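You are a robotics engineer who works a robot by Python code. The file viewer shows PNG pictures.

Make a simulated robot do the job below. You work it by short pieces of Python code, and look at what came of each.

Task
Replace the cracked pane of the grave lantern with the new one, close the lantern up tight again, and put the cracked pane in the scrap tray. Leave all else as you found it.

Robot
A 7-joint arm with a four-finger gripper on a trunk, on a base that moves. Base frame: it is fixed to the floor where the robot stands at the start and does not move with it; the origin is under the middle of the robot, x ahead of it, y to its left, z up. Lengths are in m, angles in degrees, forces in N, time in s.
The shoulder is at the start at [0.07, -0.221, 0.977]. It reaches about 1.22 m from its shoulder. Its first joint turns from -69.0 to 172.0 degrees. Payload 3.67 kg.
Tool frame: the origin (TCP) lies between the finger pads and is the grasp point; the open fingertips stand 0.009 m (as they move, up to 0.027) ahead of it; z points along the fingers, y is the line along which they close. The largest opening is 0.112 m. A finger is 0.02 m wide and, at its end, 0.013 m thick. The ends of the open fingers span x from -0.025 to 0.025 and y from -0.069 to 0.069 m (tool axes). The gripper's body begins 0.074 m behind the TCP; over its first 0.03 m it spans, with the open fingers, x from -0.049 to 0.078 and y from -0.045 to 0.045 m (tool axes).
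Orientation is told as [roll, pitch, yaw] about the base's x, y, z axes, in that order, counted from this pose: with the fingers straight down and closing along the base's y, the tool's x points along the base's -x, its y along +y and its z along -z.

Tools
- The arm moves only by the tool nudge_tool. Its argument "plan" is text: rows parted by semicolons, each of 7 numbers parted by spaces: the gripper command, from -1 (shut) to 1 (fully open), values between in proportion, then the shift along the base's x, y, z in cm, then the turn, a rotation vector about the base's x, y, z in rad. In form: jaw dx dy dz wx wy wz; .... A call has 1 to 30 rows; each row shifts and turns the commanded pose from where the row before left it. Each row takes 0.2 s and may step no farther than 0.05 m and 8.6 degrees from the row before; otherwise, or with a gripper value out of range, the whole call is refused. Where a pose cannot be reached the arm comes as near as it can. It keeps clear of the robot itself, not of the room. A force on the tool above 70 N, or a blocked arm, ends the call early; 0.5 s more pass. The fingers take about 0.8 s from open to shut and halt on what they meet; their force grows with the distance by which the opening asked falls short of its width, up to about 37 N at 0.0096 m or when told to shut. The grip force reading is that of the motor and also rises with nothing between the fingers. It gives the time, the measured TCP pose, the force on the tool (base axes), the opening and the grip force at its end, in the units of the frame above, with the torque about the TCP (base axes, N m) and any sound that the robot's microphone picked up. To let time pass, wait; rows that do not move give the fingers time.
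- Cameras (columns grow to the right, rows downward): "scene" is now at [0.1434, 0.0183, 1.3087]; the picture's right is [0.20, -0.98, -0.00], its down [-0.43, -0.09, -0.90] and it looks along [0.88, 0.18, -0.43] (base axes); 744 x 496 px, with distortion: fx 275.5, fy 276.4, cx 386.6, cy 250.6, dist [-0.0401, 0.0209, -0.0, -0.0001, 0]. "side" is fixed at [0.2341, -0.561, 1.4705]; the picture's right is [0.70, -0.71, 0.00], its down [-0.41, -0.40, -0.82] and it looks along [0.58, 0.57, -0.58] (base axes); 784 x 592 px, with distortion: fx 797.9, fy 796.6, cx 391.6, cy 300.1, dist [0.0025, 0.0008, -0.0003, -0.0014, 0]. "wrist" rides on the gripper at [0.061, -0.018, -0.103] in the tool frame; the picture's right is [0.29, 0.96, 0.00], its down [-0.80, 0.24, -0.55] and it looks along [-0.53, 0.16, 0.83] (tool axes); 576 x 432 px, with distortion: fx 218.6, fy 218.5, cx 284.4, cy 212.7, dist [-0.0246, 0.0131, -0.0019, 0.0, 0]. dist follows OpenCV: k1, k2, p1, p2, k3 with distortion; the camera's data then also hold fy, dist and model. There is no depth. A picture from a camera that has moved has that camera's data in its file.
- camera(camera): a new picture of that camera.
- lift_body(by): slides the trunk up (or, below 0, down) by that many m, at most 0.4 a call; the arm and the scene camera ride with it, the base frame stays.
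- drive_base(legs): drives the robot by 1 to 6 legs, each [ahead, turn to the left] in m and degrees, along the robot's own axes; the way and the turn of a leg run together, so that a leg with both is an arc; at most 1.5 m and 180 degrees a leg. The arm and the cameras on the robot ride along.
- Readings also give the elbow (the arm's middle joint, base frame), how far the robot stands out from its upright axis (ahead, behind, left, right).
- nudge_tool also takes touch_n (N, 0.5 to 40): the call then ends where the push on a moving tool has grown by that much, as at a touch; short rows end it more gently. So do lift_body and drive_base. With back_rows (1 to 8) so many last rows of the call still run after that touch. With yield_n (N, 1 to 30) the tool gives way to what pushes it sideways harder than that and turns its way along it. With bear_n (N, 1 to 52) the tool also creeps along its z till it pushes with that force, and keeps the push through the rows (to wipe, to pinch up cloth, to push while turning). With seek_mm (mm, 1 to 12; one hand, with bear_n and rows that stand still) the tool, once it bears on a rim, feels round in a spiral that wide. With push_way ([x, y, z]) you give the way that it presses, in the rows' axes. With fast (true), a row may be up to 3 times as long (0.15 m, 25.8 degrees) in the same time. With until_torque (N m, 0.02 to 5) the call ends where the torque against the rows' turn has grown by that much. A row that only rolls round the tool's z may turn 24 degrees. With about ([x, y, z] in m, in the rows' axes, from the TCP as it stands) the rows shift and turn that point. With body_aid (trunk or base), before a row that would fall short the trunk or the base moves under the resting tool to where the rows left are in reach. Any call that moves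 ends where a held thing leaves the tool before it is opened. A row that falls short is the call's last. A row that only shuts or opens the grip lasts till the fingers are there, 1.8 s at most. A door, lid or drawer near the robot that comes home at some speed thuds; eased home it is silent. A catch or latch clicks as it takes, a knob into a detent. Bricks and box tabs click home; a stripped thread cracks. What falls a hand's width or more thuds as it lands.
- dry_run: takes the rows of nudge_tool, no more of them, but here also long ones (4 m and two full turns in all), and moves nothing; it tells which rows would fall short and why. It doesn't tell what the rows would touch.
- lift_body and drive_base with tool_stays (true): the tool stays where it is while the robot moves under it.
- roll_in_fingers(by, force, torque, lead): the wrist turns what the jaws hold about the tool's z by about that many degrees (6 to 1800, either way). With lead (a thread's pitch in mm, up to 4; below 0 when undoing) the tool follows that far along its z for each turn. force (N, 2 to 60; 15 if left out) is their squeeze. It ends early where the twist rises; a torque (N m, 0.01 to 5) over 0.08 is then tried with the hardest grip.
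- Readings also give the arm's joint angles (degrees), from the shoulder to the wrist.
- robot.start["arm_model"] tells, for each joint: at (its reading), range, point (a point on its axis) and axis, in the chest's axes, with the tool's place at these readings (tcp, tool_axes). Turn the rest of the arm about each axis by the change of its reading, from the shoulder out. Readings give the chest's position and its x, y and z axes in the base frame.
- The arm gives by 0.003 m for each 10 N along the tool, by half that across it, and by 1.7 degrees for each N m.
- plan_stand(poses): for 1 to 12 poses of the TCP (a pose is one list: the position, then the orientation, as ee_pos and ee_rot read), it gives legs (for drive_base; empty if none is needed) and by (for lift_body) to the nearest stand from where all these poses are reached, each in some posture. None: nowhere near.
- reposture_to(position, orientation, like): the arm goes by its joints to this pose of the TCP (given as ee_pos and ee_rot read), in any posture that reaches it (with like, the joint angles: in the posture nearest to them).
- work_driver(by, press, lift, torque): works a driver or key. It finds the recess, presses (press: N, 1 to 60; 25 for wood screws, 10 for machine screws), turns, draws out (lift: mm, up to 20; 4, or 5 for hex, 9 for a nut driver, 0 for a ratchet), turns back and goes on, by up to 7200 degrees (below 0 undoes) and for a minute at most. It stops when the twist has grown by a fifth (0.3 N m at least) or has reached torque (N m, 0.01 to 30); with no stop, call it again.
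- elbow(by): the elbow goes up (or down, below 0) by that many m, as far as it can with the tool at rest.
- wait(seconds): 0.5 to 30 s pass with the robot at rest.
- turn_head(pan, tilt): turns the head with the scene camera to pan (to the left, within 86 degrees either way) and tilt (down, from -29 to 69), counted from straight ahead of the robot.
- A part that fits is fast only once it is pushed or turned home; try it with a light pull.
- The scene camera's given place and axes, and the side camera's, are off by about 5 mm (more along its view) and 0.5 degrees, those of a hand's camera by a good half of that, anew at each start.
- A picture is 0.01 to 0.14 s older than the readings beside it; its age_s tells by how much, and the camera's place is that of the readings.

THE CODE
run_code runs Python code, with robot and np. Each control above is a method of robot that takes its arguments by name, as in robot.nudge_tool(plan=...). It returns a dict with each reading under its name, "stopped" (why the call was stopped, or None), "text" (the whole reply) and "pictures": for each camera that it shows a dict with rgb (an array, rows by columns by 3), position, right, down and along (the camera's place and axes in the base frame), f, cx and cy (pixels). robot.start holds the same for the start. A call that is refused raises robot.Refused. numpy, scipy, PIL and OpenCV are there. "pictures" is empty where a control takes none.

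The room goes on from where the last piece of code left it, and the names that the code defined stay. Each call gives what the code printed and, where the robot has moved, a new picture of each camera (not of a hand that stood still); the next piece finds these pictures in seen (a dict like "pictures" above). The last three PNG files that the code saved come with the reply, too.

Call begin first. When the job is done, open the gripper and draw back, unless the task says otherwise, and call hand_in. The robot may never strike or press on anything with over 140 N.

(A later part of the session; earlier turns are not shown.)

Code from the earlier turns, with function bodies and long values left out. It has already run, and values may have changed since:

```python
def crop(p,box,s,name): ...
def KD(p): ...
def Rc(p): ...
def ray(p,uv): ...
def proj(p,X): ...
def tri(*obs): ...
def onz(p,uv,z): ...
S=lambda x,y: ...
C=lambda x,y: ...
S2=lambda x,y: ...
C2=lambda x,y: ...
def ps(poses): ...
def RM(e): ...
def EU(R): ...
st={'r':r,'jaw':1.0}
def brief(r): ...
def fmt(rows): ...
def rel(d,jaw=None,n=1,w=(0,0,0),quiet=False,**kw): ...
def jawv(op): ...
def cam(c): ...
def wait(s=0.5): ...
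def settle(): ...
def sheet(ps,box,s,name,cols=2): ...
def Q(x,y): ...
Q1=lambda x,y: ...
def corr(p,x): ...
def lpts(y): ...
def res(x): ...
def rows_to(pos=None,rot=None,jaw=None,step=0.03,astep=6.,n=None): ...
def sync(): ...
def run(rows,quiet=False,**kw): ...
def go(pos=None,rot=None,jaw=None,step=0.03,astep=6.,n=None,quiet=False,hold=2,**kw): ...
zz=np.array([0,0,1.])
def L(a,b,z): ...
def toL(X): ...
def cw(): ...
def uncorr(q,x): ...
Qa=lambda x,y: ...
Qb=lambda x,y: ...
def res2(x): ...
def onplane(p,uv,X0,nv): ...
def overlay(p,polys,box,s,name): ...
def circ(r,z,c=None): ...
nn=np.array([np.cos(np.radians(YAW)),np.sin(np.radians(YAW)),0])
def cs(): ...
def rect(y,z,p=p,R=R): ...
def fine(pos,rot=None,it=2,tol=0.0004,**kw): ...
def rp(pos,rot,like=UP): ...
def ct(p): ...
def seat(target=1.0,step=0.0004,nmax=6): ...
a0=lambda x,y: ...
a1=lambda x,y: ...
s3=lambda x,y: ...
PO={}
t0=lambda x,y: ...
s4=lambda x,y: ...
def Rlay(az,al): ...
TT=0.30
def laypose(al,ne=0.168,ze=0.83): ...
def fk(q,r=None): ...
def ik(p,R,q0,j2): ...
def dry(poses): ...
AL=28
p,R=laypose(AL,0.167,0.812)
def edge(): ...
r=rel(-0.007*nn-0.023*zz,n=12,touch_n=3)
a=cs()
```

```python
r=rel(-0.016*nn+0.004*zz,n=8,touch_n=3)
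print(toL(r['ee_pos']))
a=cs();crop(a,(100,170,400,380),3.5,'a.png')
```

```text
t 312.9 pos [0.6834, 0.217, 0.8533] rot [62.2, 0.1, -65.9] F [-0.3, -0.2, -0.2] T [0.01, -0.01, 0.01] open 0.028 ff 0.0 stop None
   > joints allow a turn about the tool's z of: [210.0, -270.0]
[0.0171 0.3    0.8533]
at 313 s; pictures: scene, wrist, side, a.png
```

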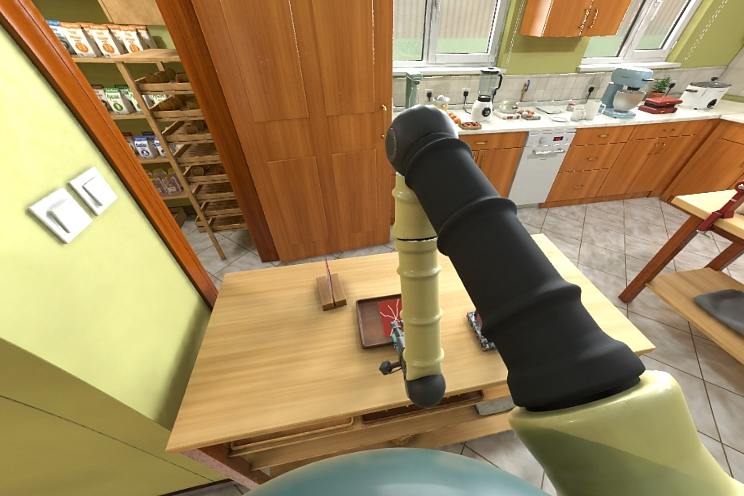

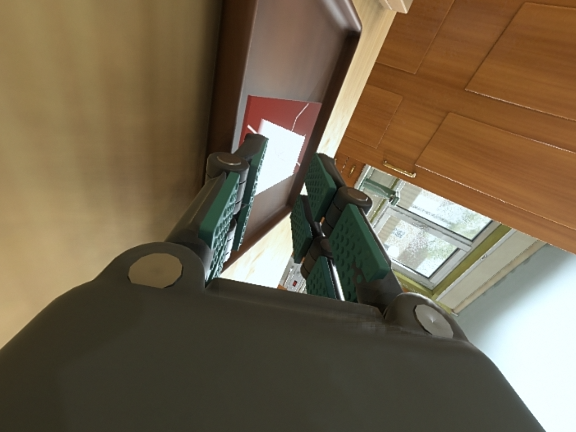

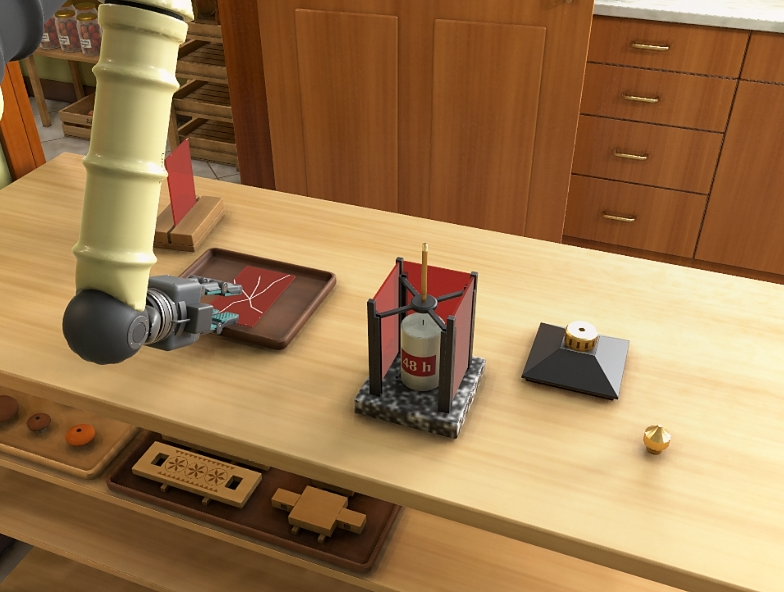

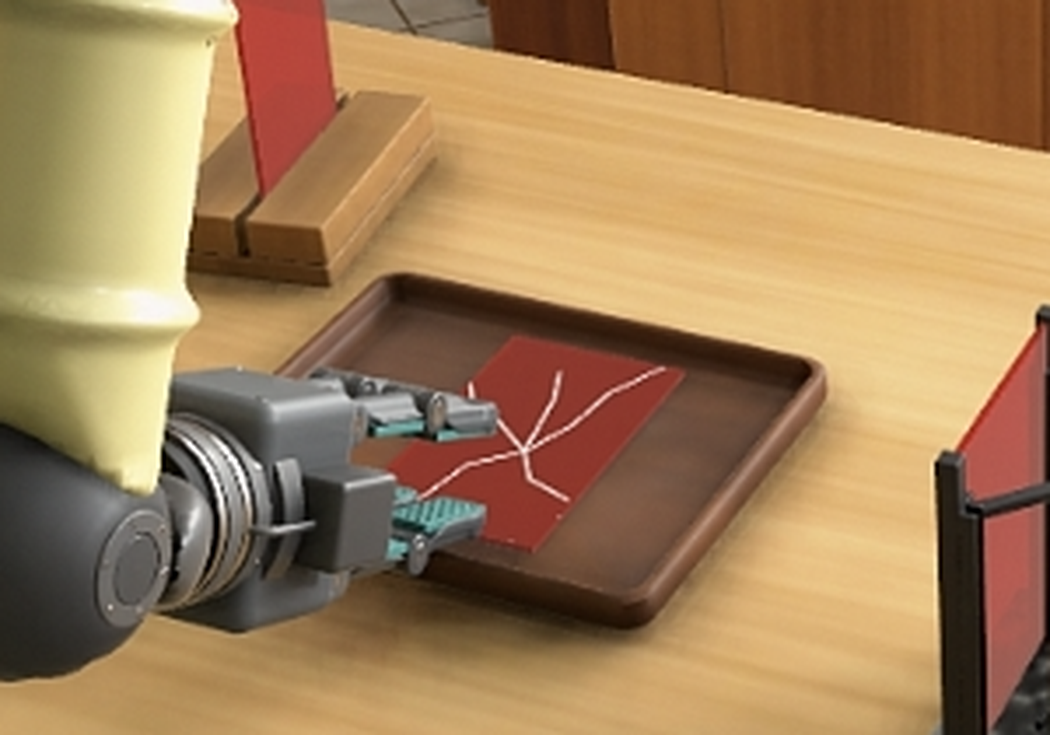

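```python
path=[(L(0.025,TT,0.90),Rlay(0,30)),(L(0.09,TT,1.0),Rlay(0,60)),(L(0.12,TT,1.05),Rlay(0,90)),(L(0.15,0.36,1.05),[0,0,-15]),(np.array([0.829,0.494,1.04]),[0,0,33])]
dry(path+[(np.array([0.829,0.494,0.95]),[0,0,33]),(np.array([0.829,0.494,1.12]),[0,0,33])])
for p,R in path:
    r=go(p,R,step=0.025,astep=5,hold=0,quiet=True); print(r['joint angles'],r['elbow'])
    if r['stopped']: break
go(jaw=jawv(0.05),hold=3)
N={};N[0]=cw();crop(N[0],(190,40,390,240),5,'a.png')
```

```text
every row is in reach
[117.3, -6.7, 9.5, 140.6, 9.9, 84.2, 88.5] [0.6737, 0.1921, 1.4646]
[144.0, -4.8, 9.4, 132.5, 17.2, 19.3, 80.2] [0.5469, 0.1247, 1.6565]
[146.0, -12.3, 1.7, 114.2, 17.9, -31.9, 81.1] [0.5058, 0.1726, 1.6613]
[143.0, -7.7, 11.3, 108.1, -1.5, -34.3, 51.8] [0.5414, 0.1469, 1.648]
[129.7, -8.6, 23.3, 83.9, -16.9, -47.9, 21.9] [0.6096, 0.1916, 1.5568]
t 324.4 pos [0.8331, 0.4943, 1.0396] rot [0.0, 0.3, 33.1] F [0.1, 0.6, 0.5] T [0.04, 0.02, 0.01] open 0.0498 ff 0.0 stop None
   > mean force: [0.03, 0.05, -0.01]
   > joints allow a turn about the tool's z of: [60.0, -220.0]
at 324 s; pictures: scene, wrist, side, a.png
```

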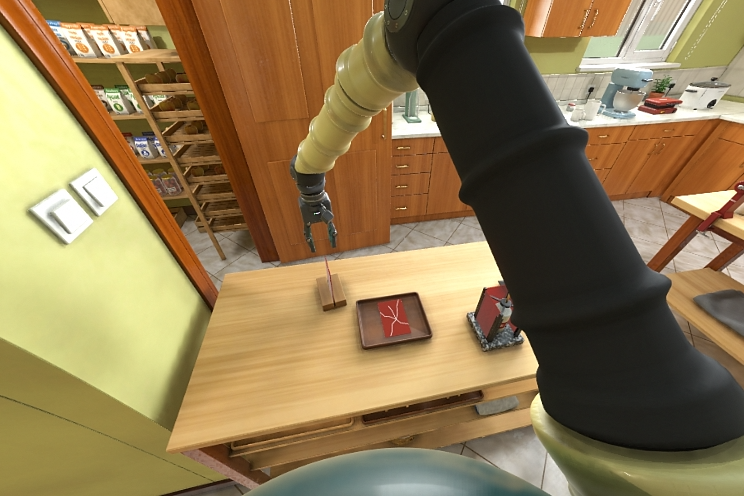

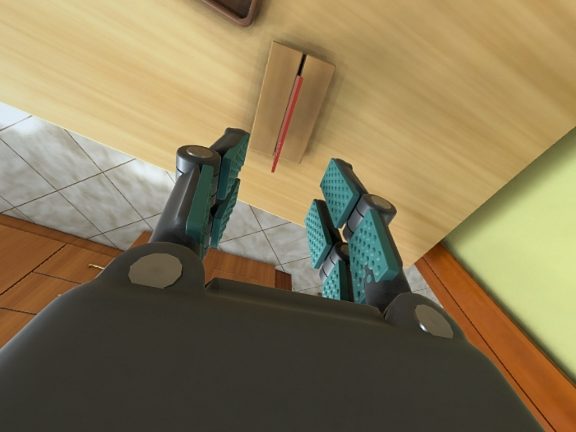

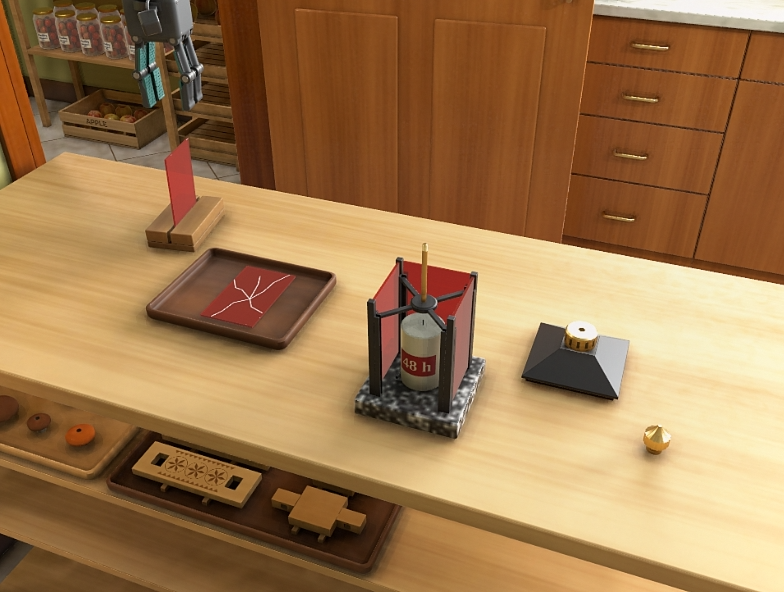

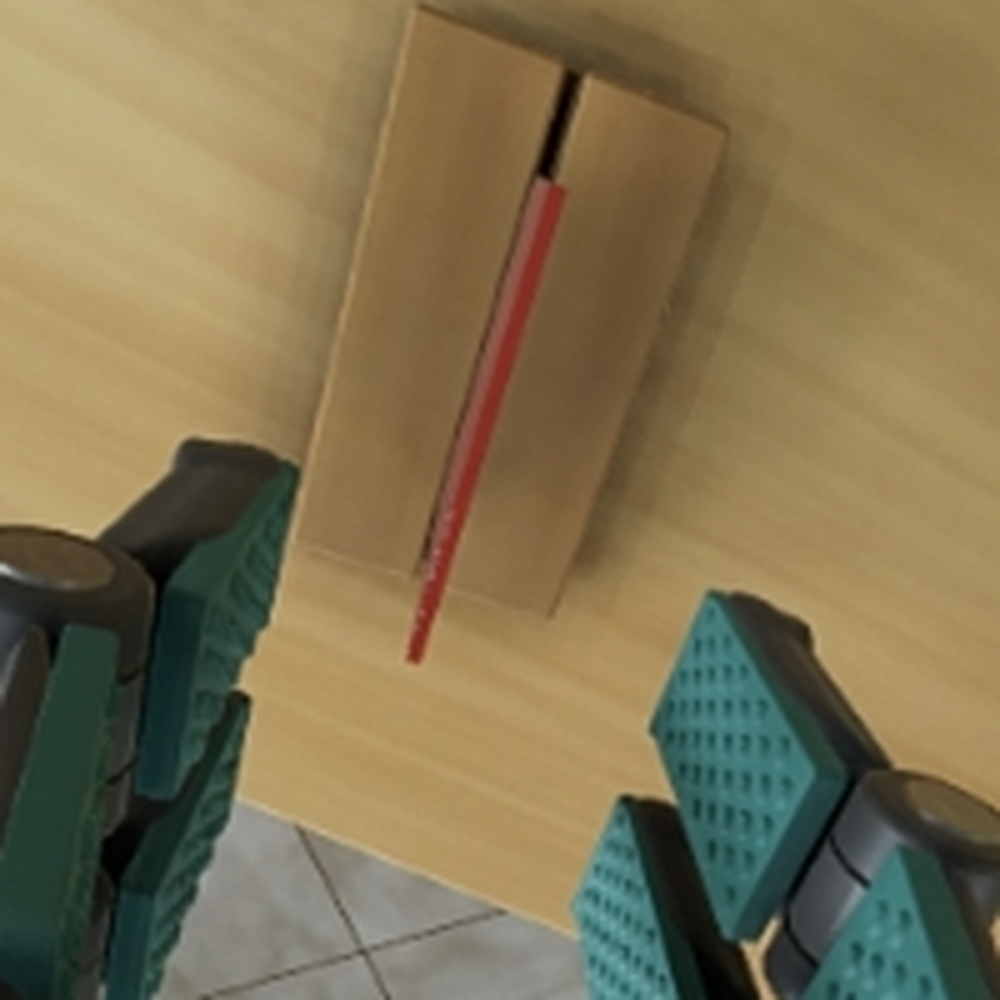

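```python
NP=np.array([0.829,0.494,0]); ny=np.array([-np.sin(np.radians(33)),np.cos(np.radians(33)),0]); nx=np.array([ny[1],-ny[0],0])
go(NP+0.07*ny+1.0*zz,jaw=1,quiet=True);N[1]=cw()
go(NP-0.05*ny+1.0*zz,jaw=1,quiet=True);N[2]=cw()
crop(N[1],(130,10,330,210),5,'a.png');crop(N[2],(240,40,440,240),5,'b.png')
```

```text
at 328 s; pictures: scene, wrist, side, a.png, b.png
```

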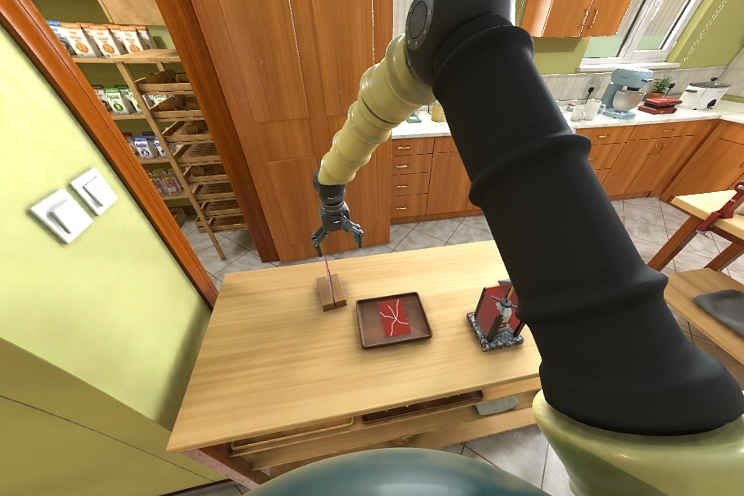

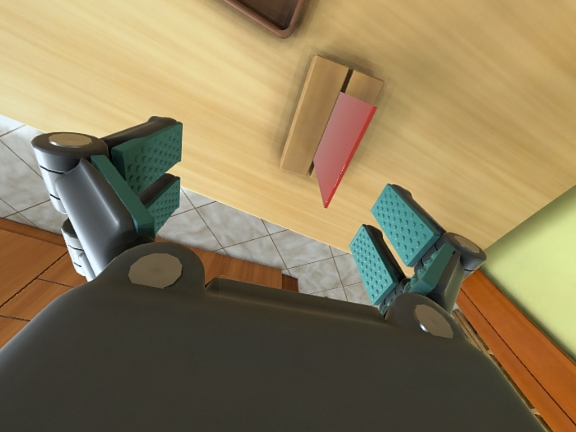

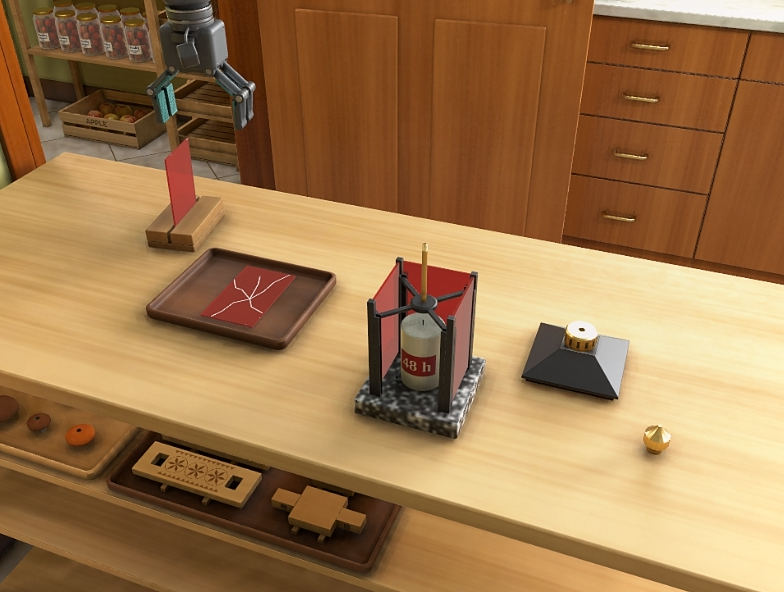

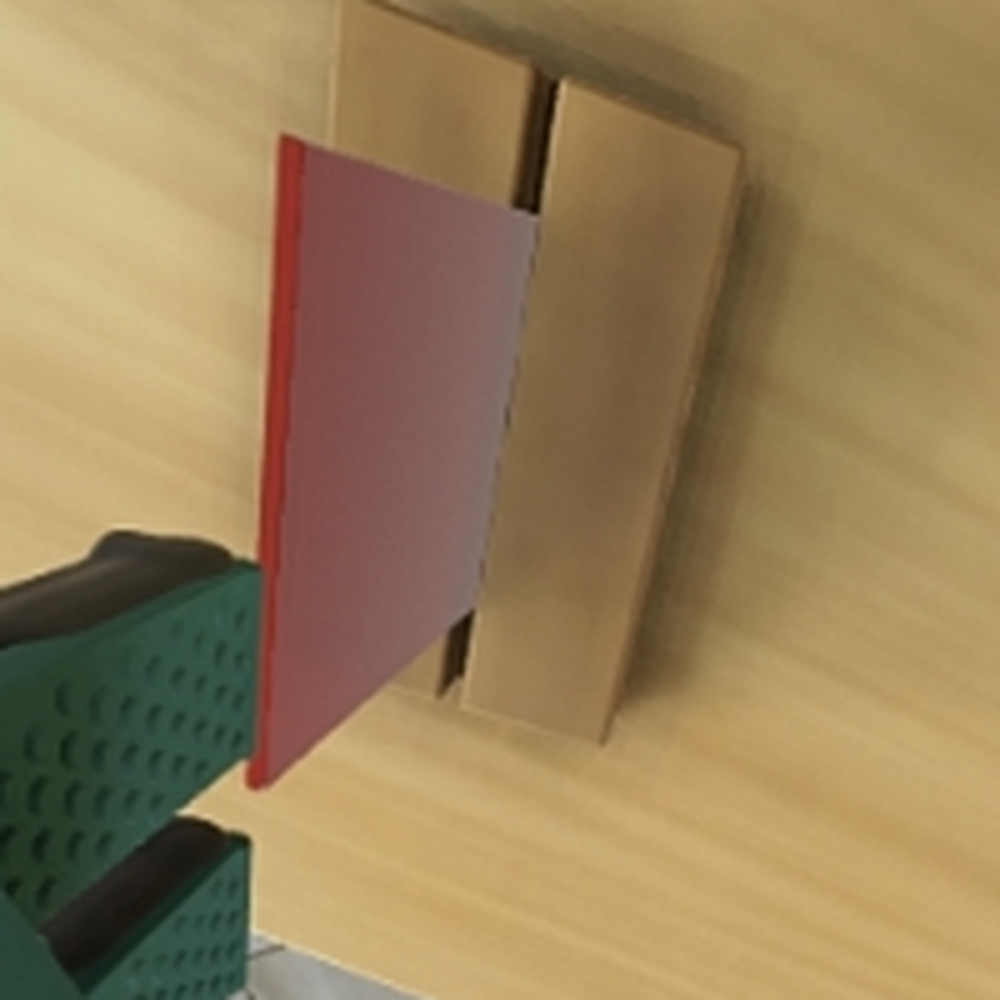

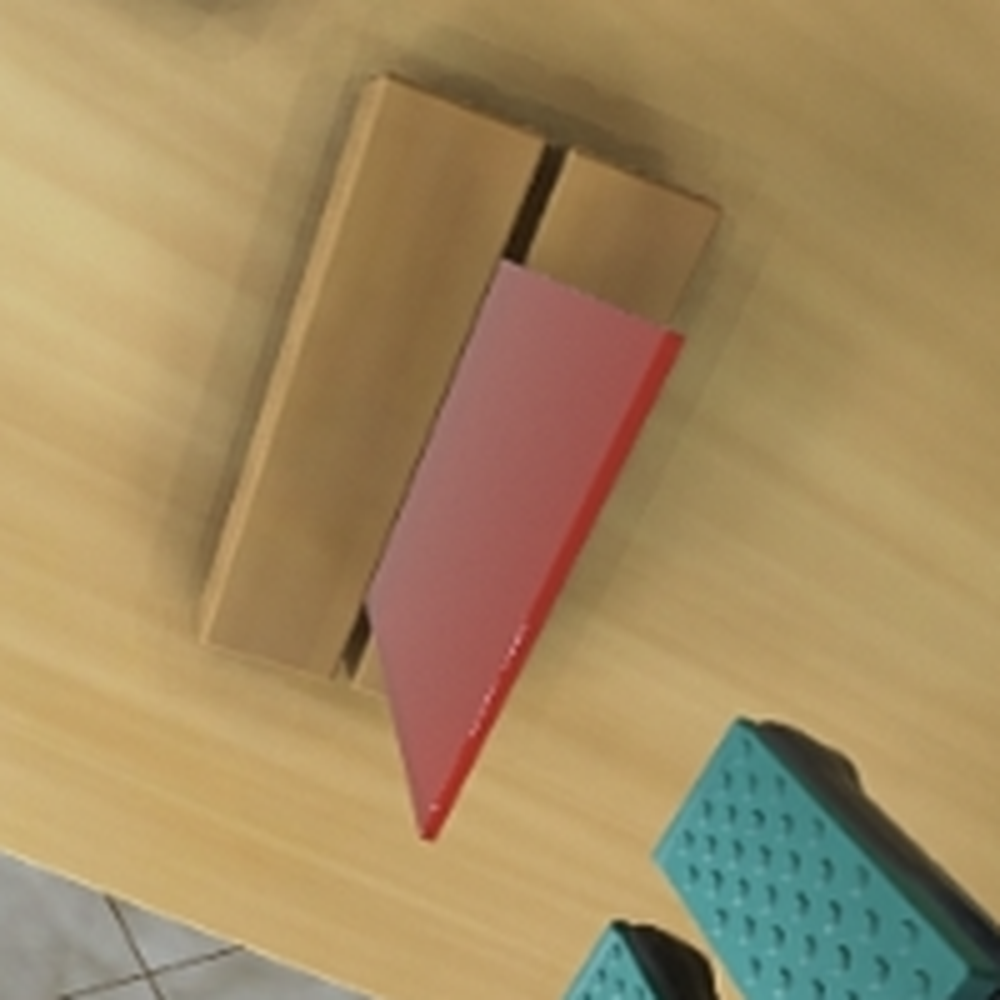

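```python
n1=lambda x,y:(130+x/5-.5,10+y/5-.5);n2=lambda x,y:(240+x/5-.5,40+y/5-.5)
T1,e1=tri((N[0],a0(558,186)),(N[1],n1(292,136)),(N[2],n2(676,335)))
T2,e2=tri((N[0],a0(413,662)),(N[1],n1(255,786)),(N[2],n2(428,840)))
print(T1,e1,T2,e2,np.linalg.norm(T2-T1),np.degrees(np.arctan2(*(T2-T1)[1::-1])))
H={}
for k,o in dict(FL=[(N[0],a0(728,128)),(N[1],n1(741,149)),(N[2],n2(720,208))],FR=[(N[0],a0(418,8)),(N[2],n2(386,75))],BL=[(N[0],a0(551,616)),(N[1],n1(602,743))],BR=[(N[0],a0(298,545)),(N[2],n2(207,643))],slot=[(N[0],a0(574,71)),(N[1],n1(551,73)),(N[2],n2(558,146))],slotB=[(N[1],n1(451,702)),(N[2],n2(343,682))]).items():
    X,e=tri(*o);H[k]=X;print(k,X,e,((X-NP)@nx).round(4),((X-NP)@ny).round(4))
for X in (T1,T2): print(((X-NP)@nx).round(4),((X-NP)@ny).round(4))
print(np.degrees(np.arctan2(*(H['BL']-H['FL'])[1::-1])),np.degrees(np.arctan2(*(H['slotB']-H['slot'])[1::-1])))
```

```text
[0.783  0.4613 0.9409] [0.0008, 0.0003, 0.0006] [0.8528 0.5053 0.9411] [0.0008, 0.0004, 0.0006] 0.08251109016368645 32.22620346436329
FL [0.7403 0.4858 0.8235] [0.0009, 0.0004, 0.0005] -0.0789 0.0414
FR [0.7823 0.42   0.8261] [0.0002, 0.0002] -0.0795 -0.0366
BL [0.8496 0.5553 0.8199] [0.0004, 0.0004] 0.0507 0.0402
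BR [0.8898 0.4886 0.8281] [0.0, 0.0] 0.0481 -0.0376
slot [0.7613 0.4531 0.8225] [0.0011, 0.0006, 0.0008] -0.0791 0.0026
slotB [0.87   0.5222 0.8245] [0.0001, 0.0001] 0.0497 0.0013
-0.0564 -0.0024
0.0261 -0.0035
32.45083614076474 32.44389884072142
at 328 s; pictures: none, as the robot has not moved
```

```python
NG=NP-0.0151*nx+0.001*ny
go(NG+1.0*zz,[0,0,32.4],jaw=jawv(0.03),quiet=True,hold=3)
e=np.array(st['r']['ee_pos'])-(NG+1.0*zz);print(e)
go(NG-e*np.array([.8,.8,0])+0.953*zz,step=0.005,touch_n=3)
print(np.array(st['r']['ee_pos'])-NG)
b=cw();N[3]=b
ez=st['r']['ee_pos'][2]-0.941
overlay(ct(b),[[[-.041,-.0015,ez],[.041,-.0015,ez],[.041,.0015,ez],[-.041,.0015,ez],[-.041,-.0015,ez]]],(190,60,390,290),4.5,'a.png')
```

```text
[ 0.00230856 -0.00021462 -0.0013    ]
t 331.8 pos [0.8176, 0.4871, 0.9539] rot [0.0, -0.1, 32.3] F [-0.8, 0.4, 0.1] T [-0.01, 0.01, 0.0] open 0.0294 ff 0.0 stop None
   > mean force: [0.17, -0.12, -0.01]
   > joints allow a turn about the tool's z of: [60.0, -220.0]
[1.80856461e-03 4.85378861e-04 9.53900000e-01]
at 332 s; pictures: scene, wrist, side, a.png
```

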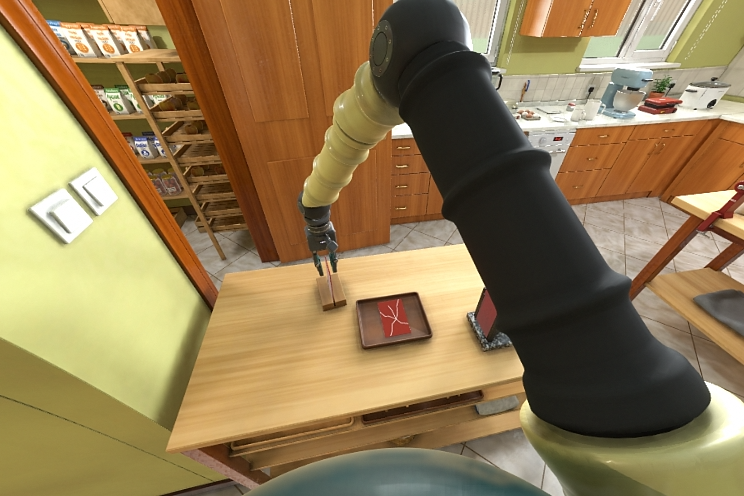

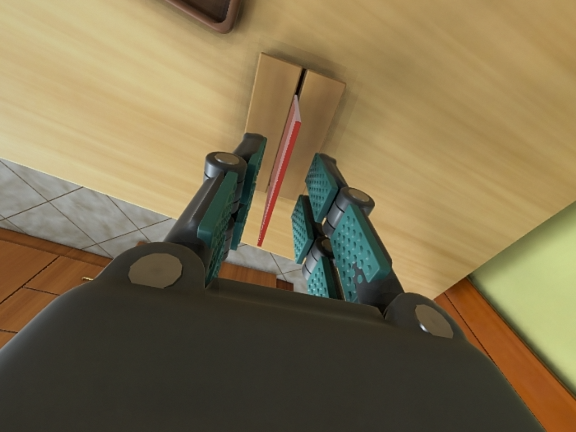

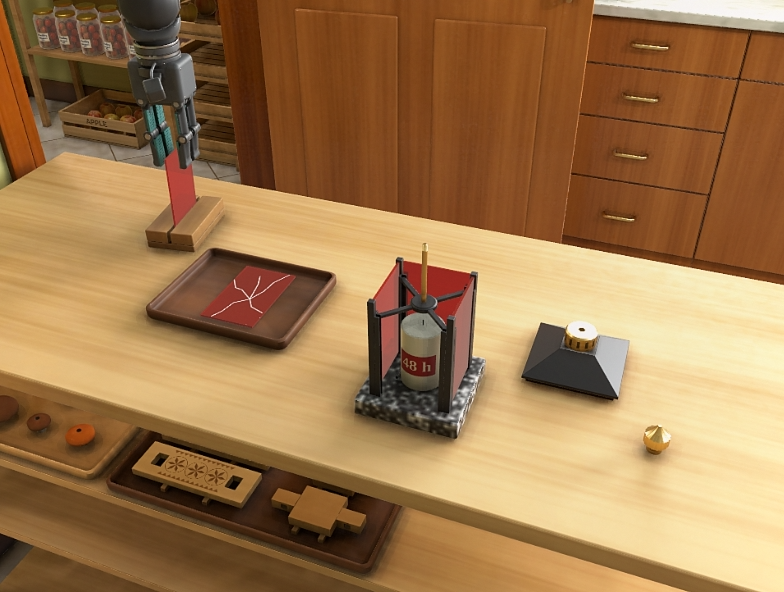

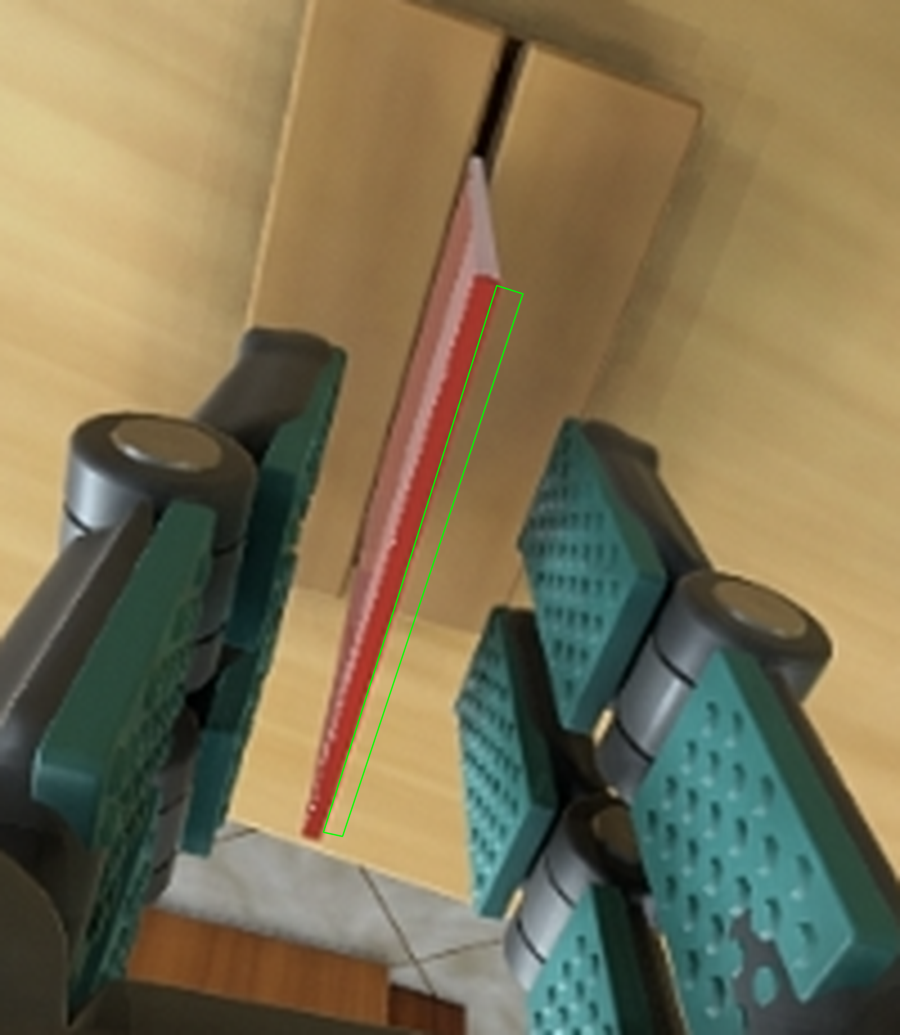

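```python
b0=lambda x,y:(190+x/4.5-.5,60+y/4.5-.5)
print('slot in tool',onz(ct(b),b0(514,39),0.130),onz(ct(b),b0(487,277),0.0118),onz(ct(b),b0(311,838),0.0118))
run([[jawv(o),0,0,0,0,0,0] for o in (0.022,0.016,0.012,0.008,0.005)],quiet=True)
run([[jawv(0.0005),0,0,0,0,0,0]]*4)
G2=(np.array(st['r']['ee_pos']),st['r']['ee_rot'])
r=rel([0,0,0.03],n=12,touch_n=4)
if not r['stopped']: r=rel([0,0,0.05],n=5)
wait(0.6)
N[4]=cw();sheet([PO['w4'],N[4]],(265,70,335,160),9,'a.png')
```

```text
slot in tool [0.065  0.0014 0.13  ] [ 0.0417 -0.0028  0.0118] [-0.0418 -0.0031  0.0118]
t 340.1 pos [0.8178, 0.4873, 0.9537] rot [0.1, 0.0, 32.3] F [-1.2, 0.4, -0.6] T [0.01, 0.0, -0.01] open 0.0034 ff 4.5 stop None
   > mean force: [-0.08, 0.03, 0.09]
   > joints allow a turn about the tool's z of: [60.0, -220.0]
t 343.0 pos [0.8163, 0.4881, 0.9827] rot [0.1, -0.1, 32.3] F [-0.7, 0.1, -0.7] T [0.01, -0.04, -0.01] open 0.0034 ff 4.3 stop None
   > joints allow a turn about the tool's z of: [50.0, -220.0]
t 344.4 pos [0.8149, 0.4855, 1.0319] rot [0.1, -0.1, 32.3] F [0.0, -0.4, -1.3] T [0.0, -0.03, 0.0] open 0.0034 ff 3.6 stop None
   > joints allow a turn about the tool's z of: [50.0, -220.0]
t 345.0 pos [0.8152, 0.4854, 1.0316] rot [0.1, 0.0, 32.3] F [0.1, -0.2, -0.5] T [-0.02, -0.04, 0.0] open 0.0034 ff 3.4 stop None
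   > mean force: [0.3, 0.19, -0.58]
at 345 s; pictures: scene, wrist, side, a.png
```

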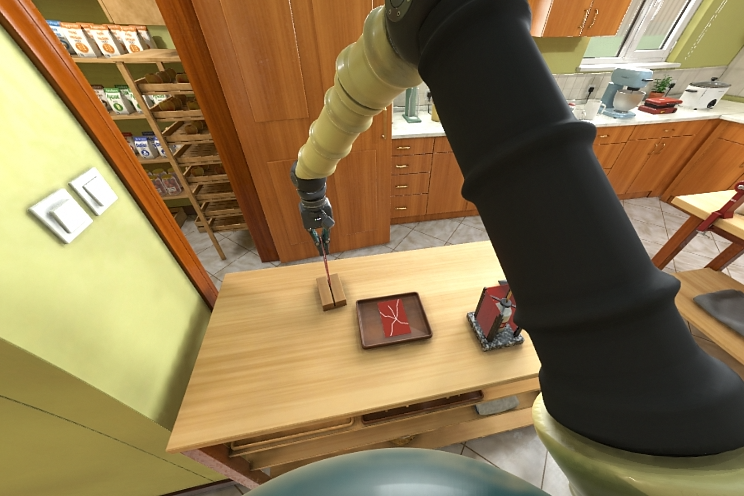

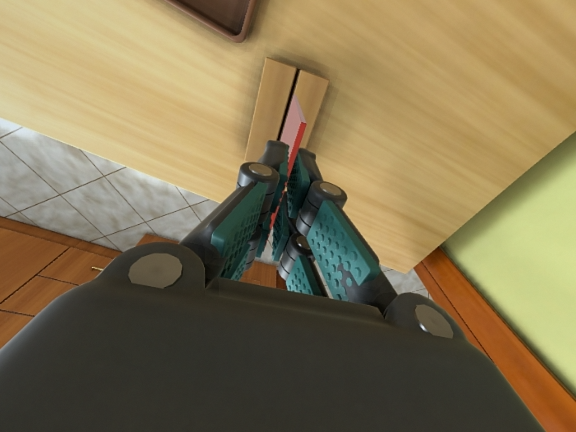

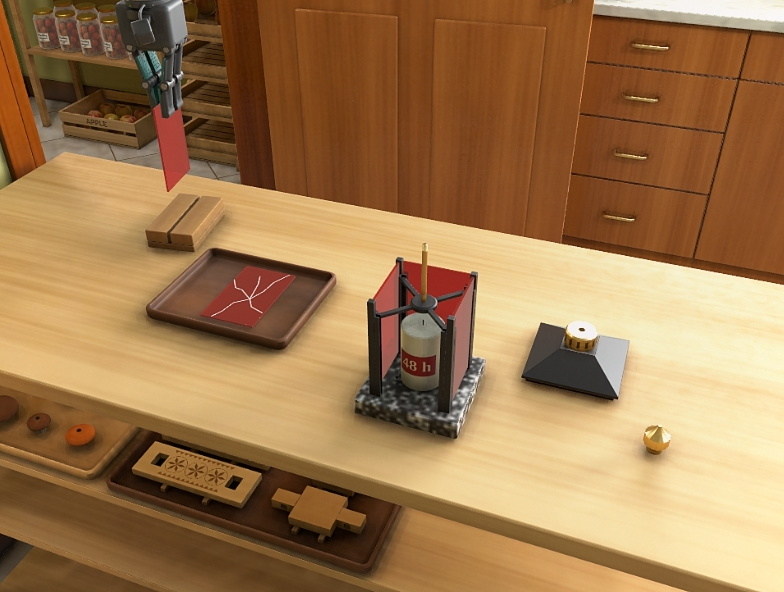

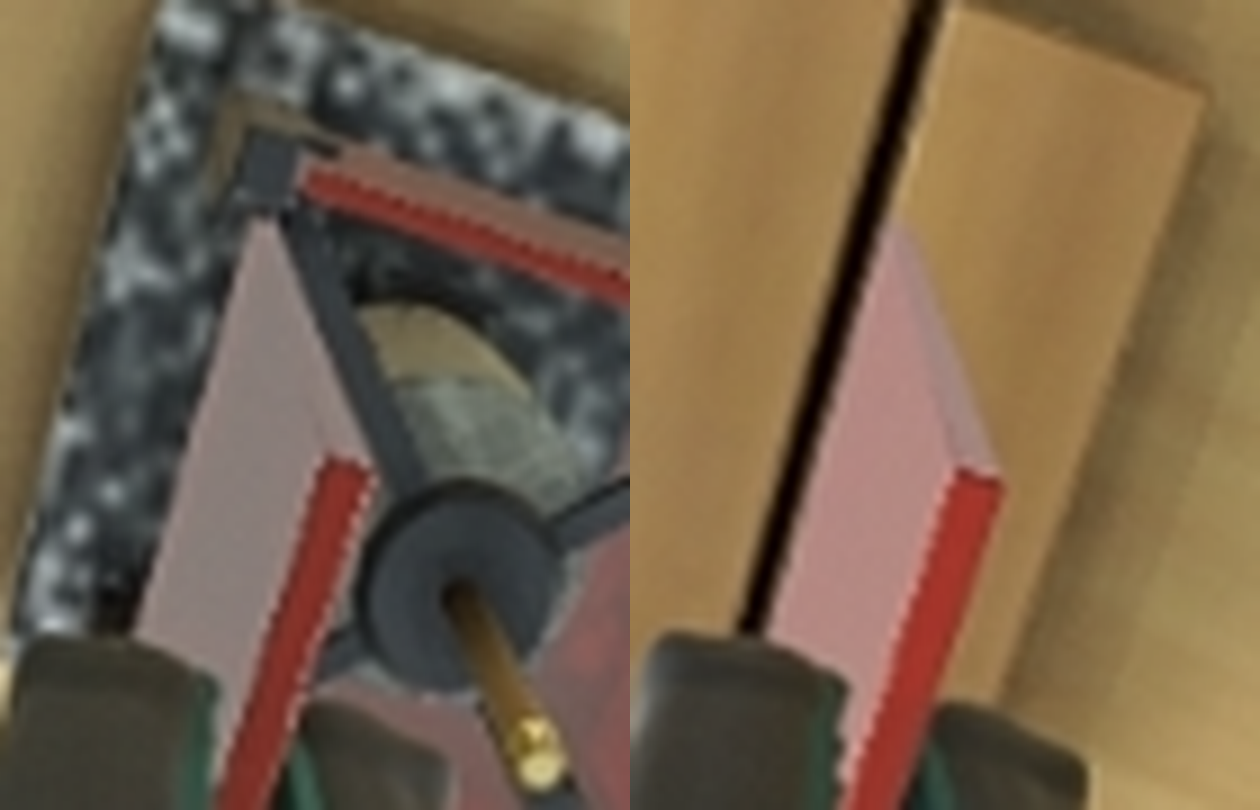

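```python
tgt=np.array([0.8176,0.4871,0])+0.0014*ny
go(st['cmd'][0]+0.0012*ny+(0.976-1.0316)*zz,step=0.01)
e=np.array(st['r']['ee_pos'])-tgt;print(e@nx,e@ny)
N[5]=cw();crop(N[5],(265,60,335,160),9,'a.png')
```

```text
t 346.7 pos [0.8163, 0.4877, 0.9763] rot [0.1, -0.1, 32.3] F [0.1, -0.2, -0.6] T [0.02, 0.01, 0.01] open 0.0034 ff 4.0 stop None
   > mean force: [-0.08, 0.0, -1.15]
   > joints allow a turn about the tool's z of: [50.0, -220.0]
-0.0007634883173199971 -0.00018876691371315246
at 347 s; pictures: scene, wrist, side, a.png
```

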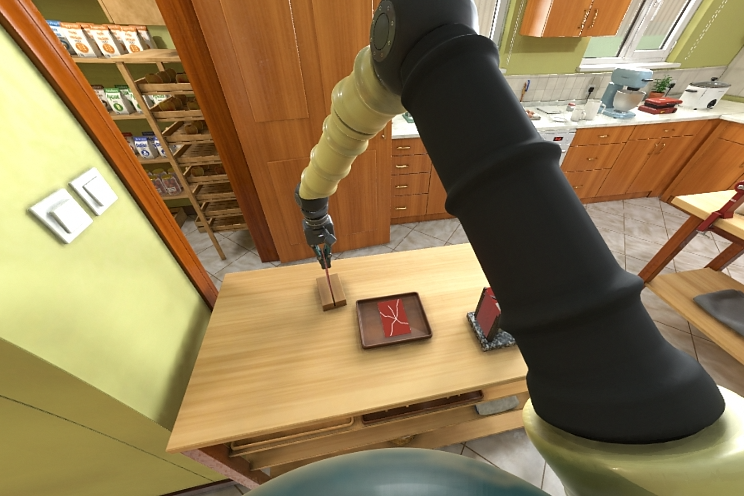

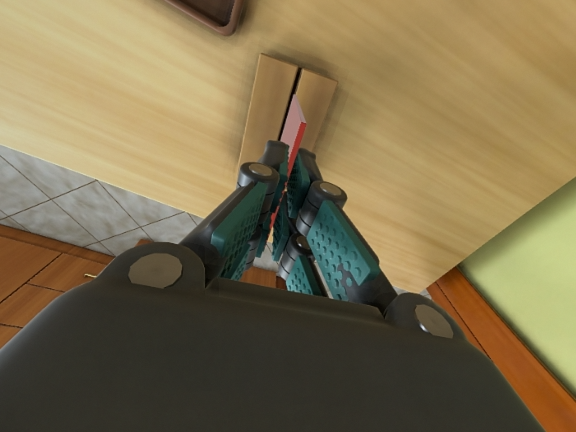

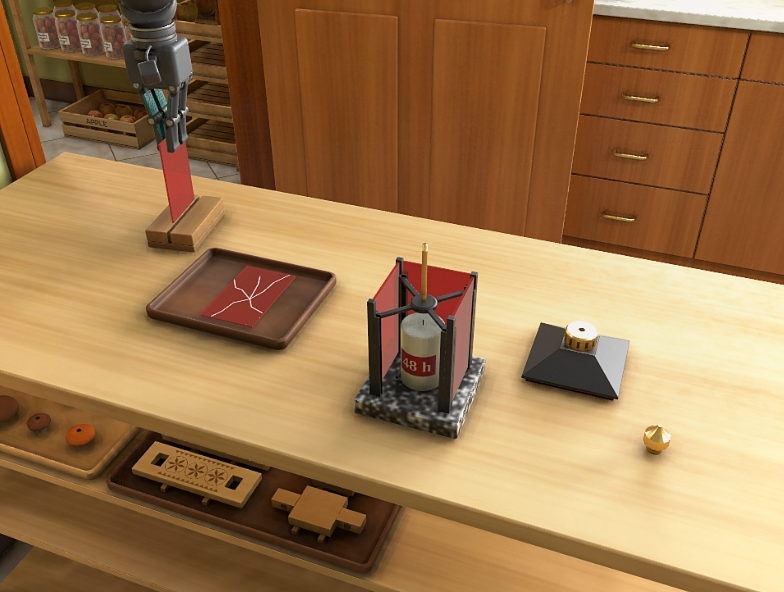

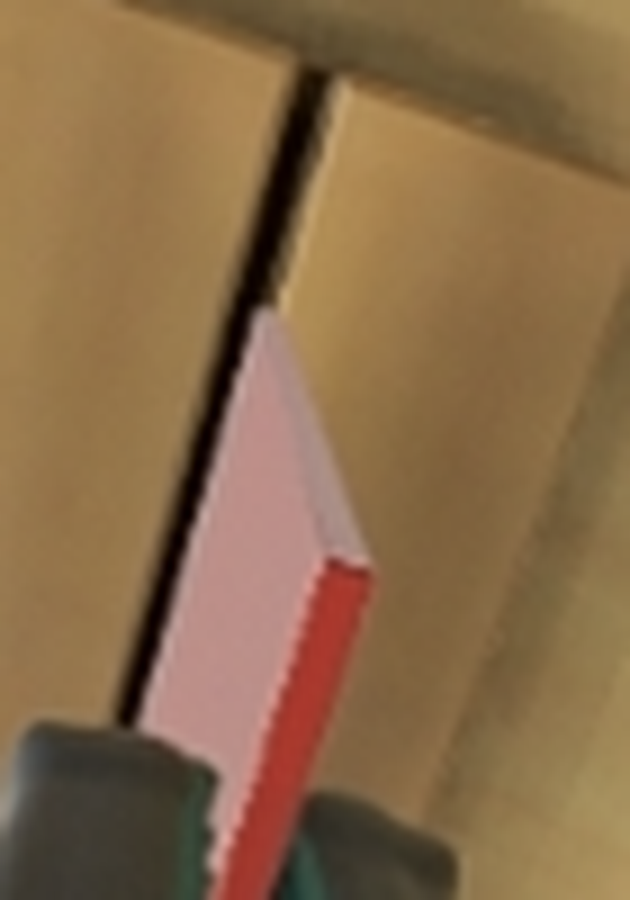

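```python
r=run([[st['jaw'],*((-0.0003*ny)*100),0,0,0]]+[[st['jaw'],0,0,-0.15,0,0,0]]*15,touch_n=2)
print(r['ee_pos'])
if r['ee_pos'][2]<0.957:
    run([[-1,0,0,0,0,0,0]]*6)
N[6]=cw();crop(N[6],(265,60,335,160),9,'a.png')
```

```text
t 348.4 pos [0.8168, 0.4883, 0.9714] rot [0.1, -0.1, 32.3] F [0.0, -0.2, 0.9] T [-0.05, -0.02, -0.04] open 0.0034 ff 4.2 stop stopped in row 6: the force on the tool changed by as much as was asked; the commanded pose now lies on the row's line, as far along as the tool got
   > joints allow a turn about the tool's z of: [50.0, -220.0]
   > stopped in row 6: the force on the tool changed by as much as was asked; the commanded pose now lies on the row's line, as far along as the tool got
[0.8168, 0.4883, 0.9714]
at 348 s; pictures: scene, wrist, side, a.png
```

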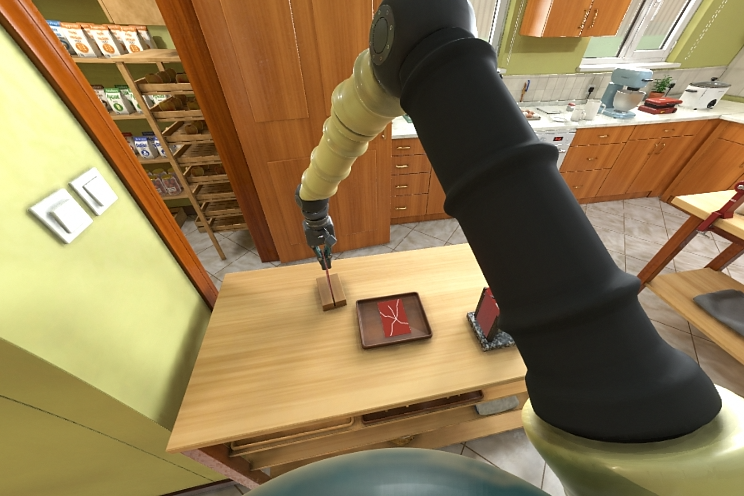

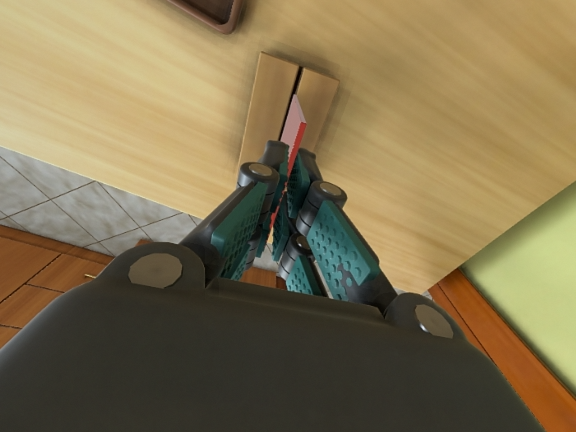

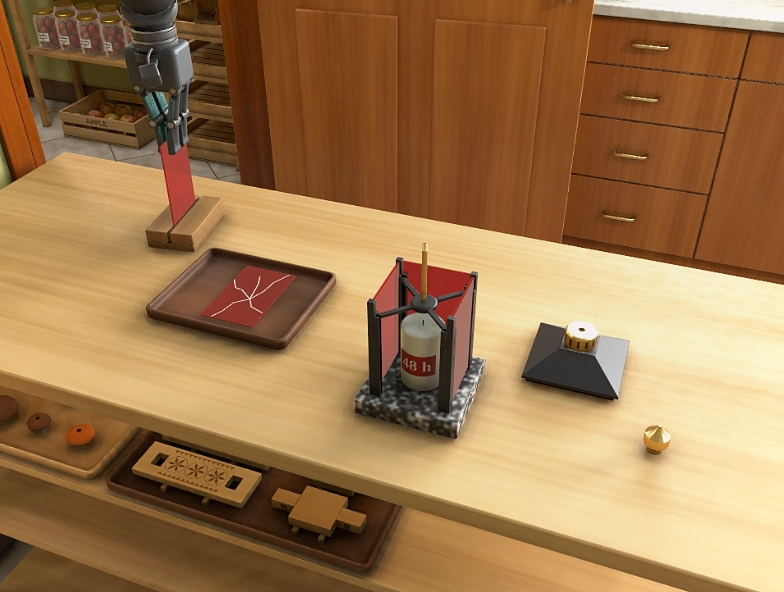

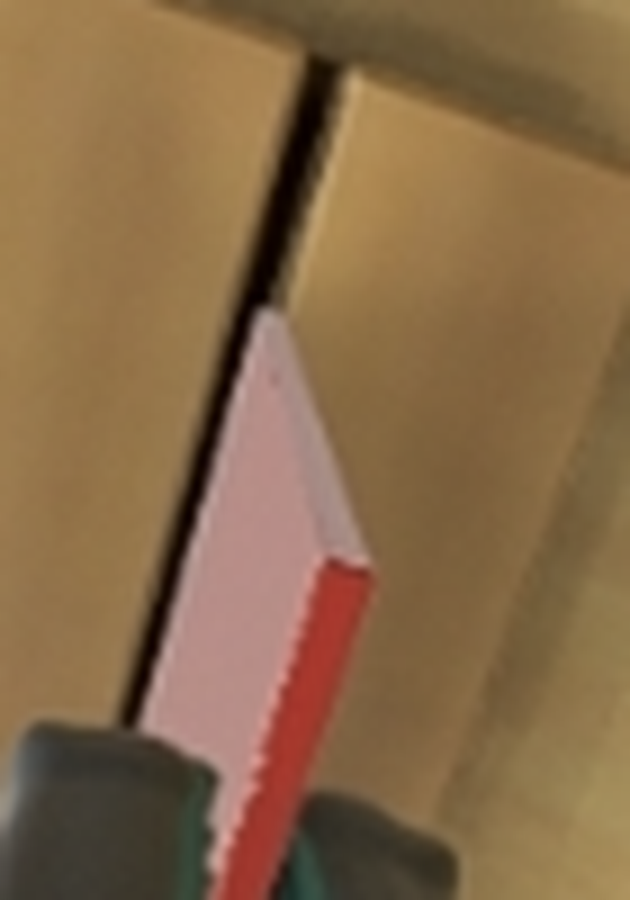

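```python
run([[st['jaw'],0,0,0.15,0,0,0],[st['jaw'],*((-0.0009*ny)*100),0,0,0],[st['jaw'],0,0,0,0,0,0]],quiet=True)
r=run([[st['jaw'],0,0,-0.12,0,0,0]]*15,touch_n=2)
e=np.array(st['r']['ee_pos'])-tgt;print(e@nx,e@ny)
if r['ee_pos'][2]<0.958:
    run([[-1,0,0,0,0,0,0]]*6)
N[6]=cw();crop(N[6],(265,60,335,160),9,'a.png')
```

```text
t 350.3 pos [0.8178, 0.4876, 0.9724] rot [0.1, -0.1, 32.3] F [0.2, 0.8, 0.7] T [0.03, -0.03, 0.0] open 0.0034 ff 4.2 stop stopped in row 3: the force on the tool changed by as much as was asked; the commanded pose now lies on the row's line, as far along as the tool got
   > joints allow a turn about the tool's z of: [50.0, -220.0]
   > stopped in row 3: the force on the tool changed by as much as was asked; the commanded pose now lies on the row's line, as far along as the tool got
0.0004400536310965667 -0.0010895925230302434
at 350 s; pictures: scene, wrist, side, a.png
```

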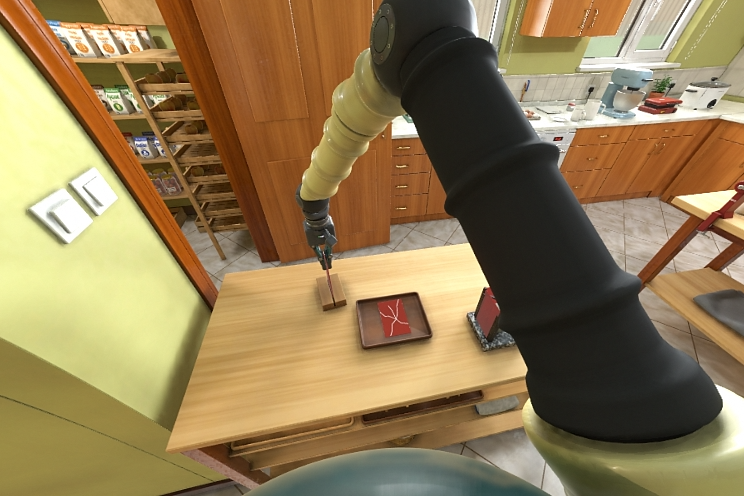

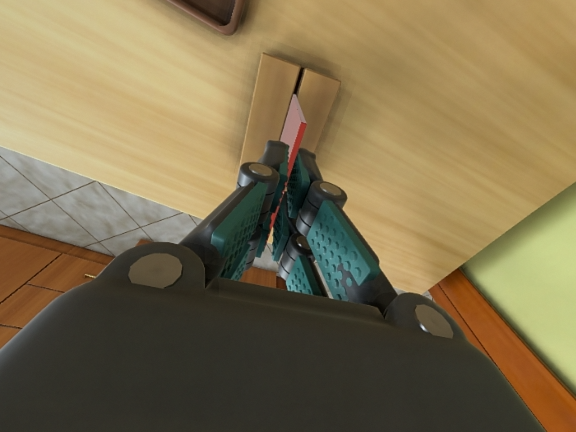

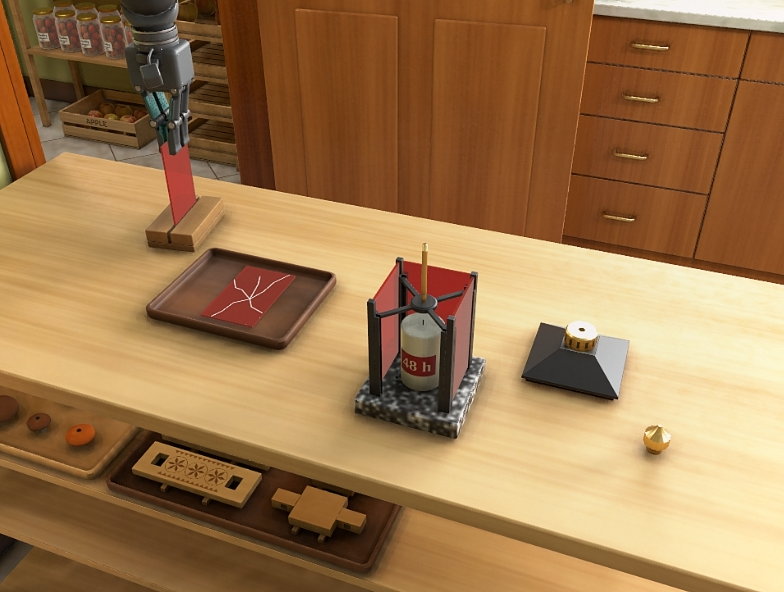

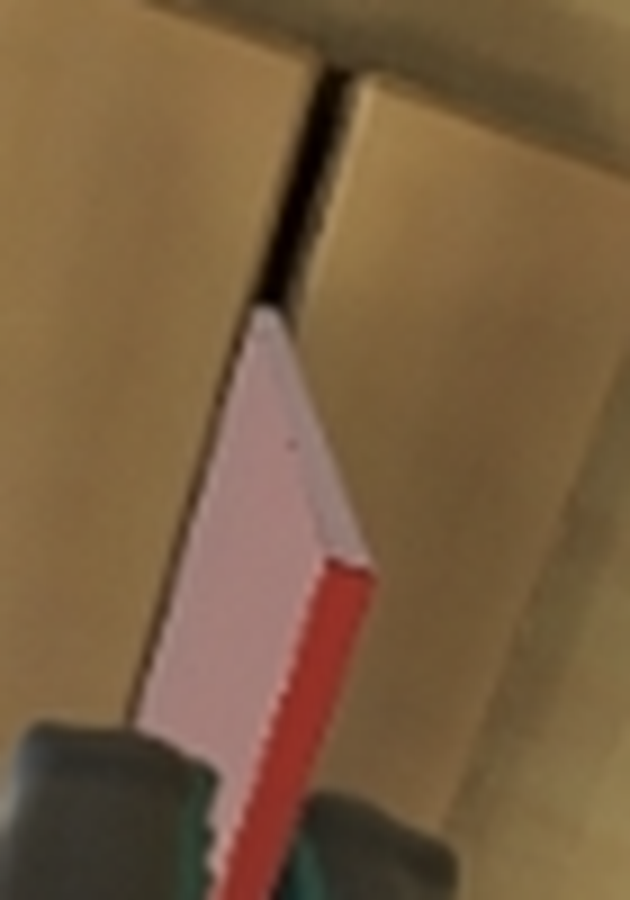

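```python
def stepdown(dz,n,lim,ref=None,lat=None):
    for i in range(n):
        r=run([[st['jaw'],0,0,-dz*100,0,0,0]]+[[st['jaw'],0,0,0,0,0,0]]*3,quiet=True)
        p=np.array(r['ee_pos'])
        print(toL(p) if ref is None else (round((p-ref)@nx,4),round((p-ref)@ny,4),p[2]),r['mean force'],r['wrist_torque'],r['finger_force'])
        if r['mean force'][2]>lim or (lat and np.linalg.norm(r['mean force'][:2])>lat): return False
    return True
run([[st['jaw'],*((0.0005*ny)*100),0,0,0],[st['jaw'],0,0,0,0,0,0]],quiet=True)
ok=stepdown(0.001,5,1.5,tgt)
if ok: ok=stepdown(0.003,4,1.0,tgt)
N[6]=cw();crop(N[6],(265,60,335,160),9,'a.png')
```

```text
(np.float64(-0.0008), np.float64(-0.0005), np.float64(0.9707)) [0.21, -0.03, 0.68] [0.0, 0.02, 0.03] 3.8
(np.float64(-0.0013), np.float64(-0.0005), np.float64(0.9692)) [-0.08, -0.03, -1.01] [0.0, -0.02, 0.0] 3.7
(np.float64(-0.0017), np.float64(-0.0009), np.float64(0.9677)) [0.07, 0.23, -0.5] [0.0, -0.03, -0.03] 4.6
(np.float64(-0.002), np.float64(-0.0008), np.float64(0.9667)) [0.1, 0.21, -0.81] [-0.01, 0.0, -0.01] 3.6
(np.float64(-0.001), np.float64(-0.0), np.float64(0.9675)) [-0.17, -0.16, -0.59] [0.0, 0.0, 0.01] 4.0
(np.float64(0.0003), np.float64(-0.0003), np.float64(0.9635)) [-0.29, -0.06, -0.55] [-0.01, 0.01, 0.02] 3.6
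(np.float64(-0.0011), np.float64(-0.0002), np.float64(0.9613)) [-0.01, -0.05, -0.86] [-0.01, -0.02, 0.0] 3.7
(np.float64(-0.0004), np.float64(-0.0007), np.float64(0.9587)) [-0.06, 0.04, -0.86] [0.0, 0.01, 0.02] 3.7
(np.float64(-0.0009), np.float64(0.0006), np.float64(0.9549)) [0.05, 0.11, -0.71] [0.02, 0.02, 0.0] 4.3
at 359 s; pictures: scene, wrist, side, a.png
```

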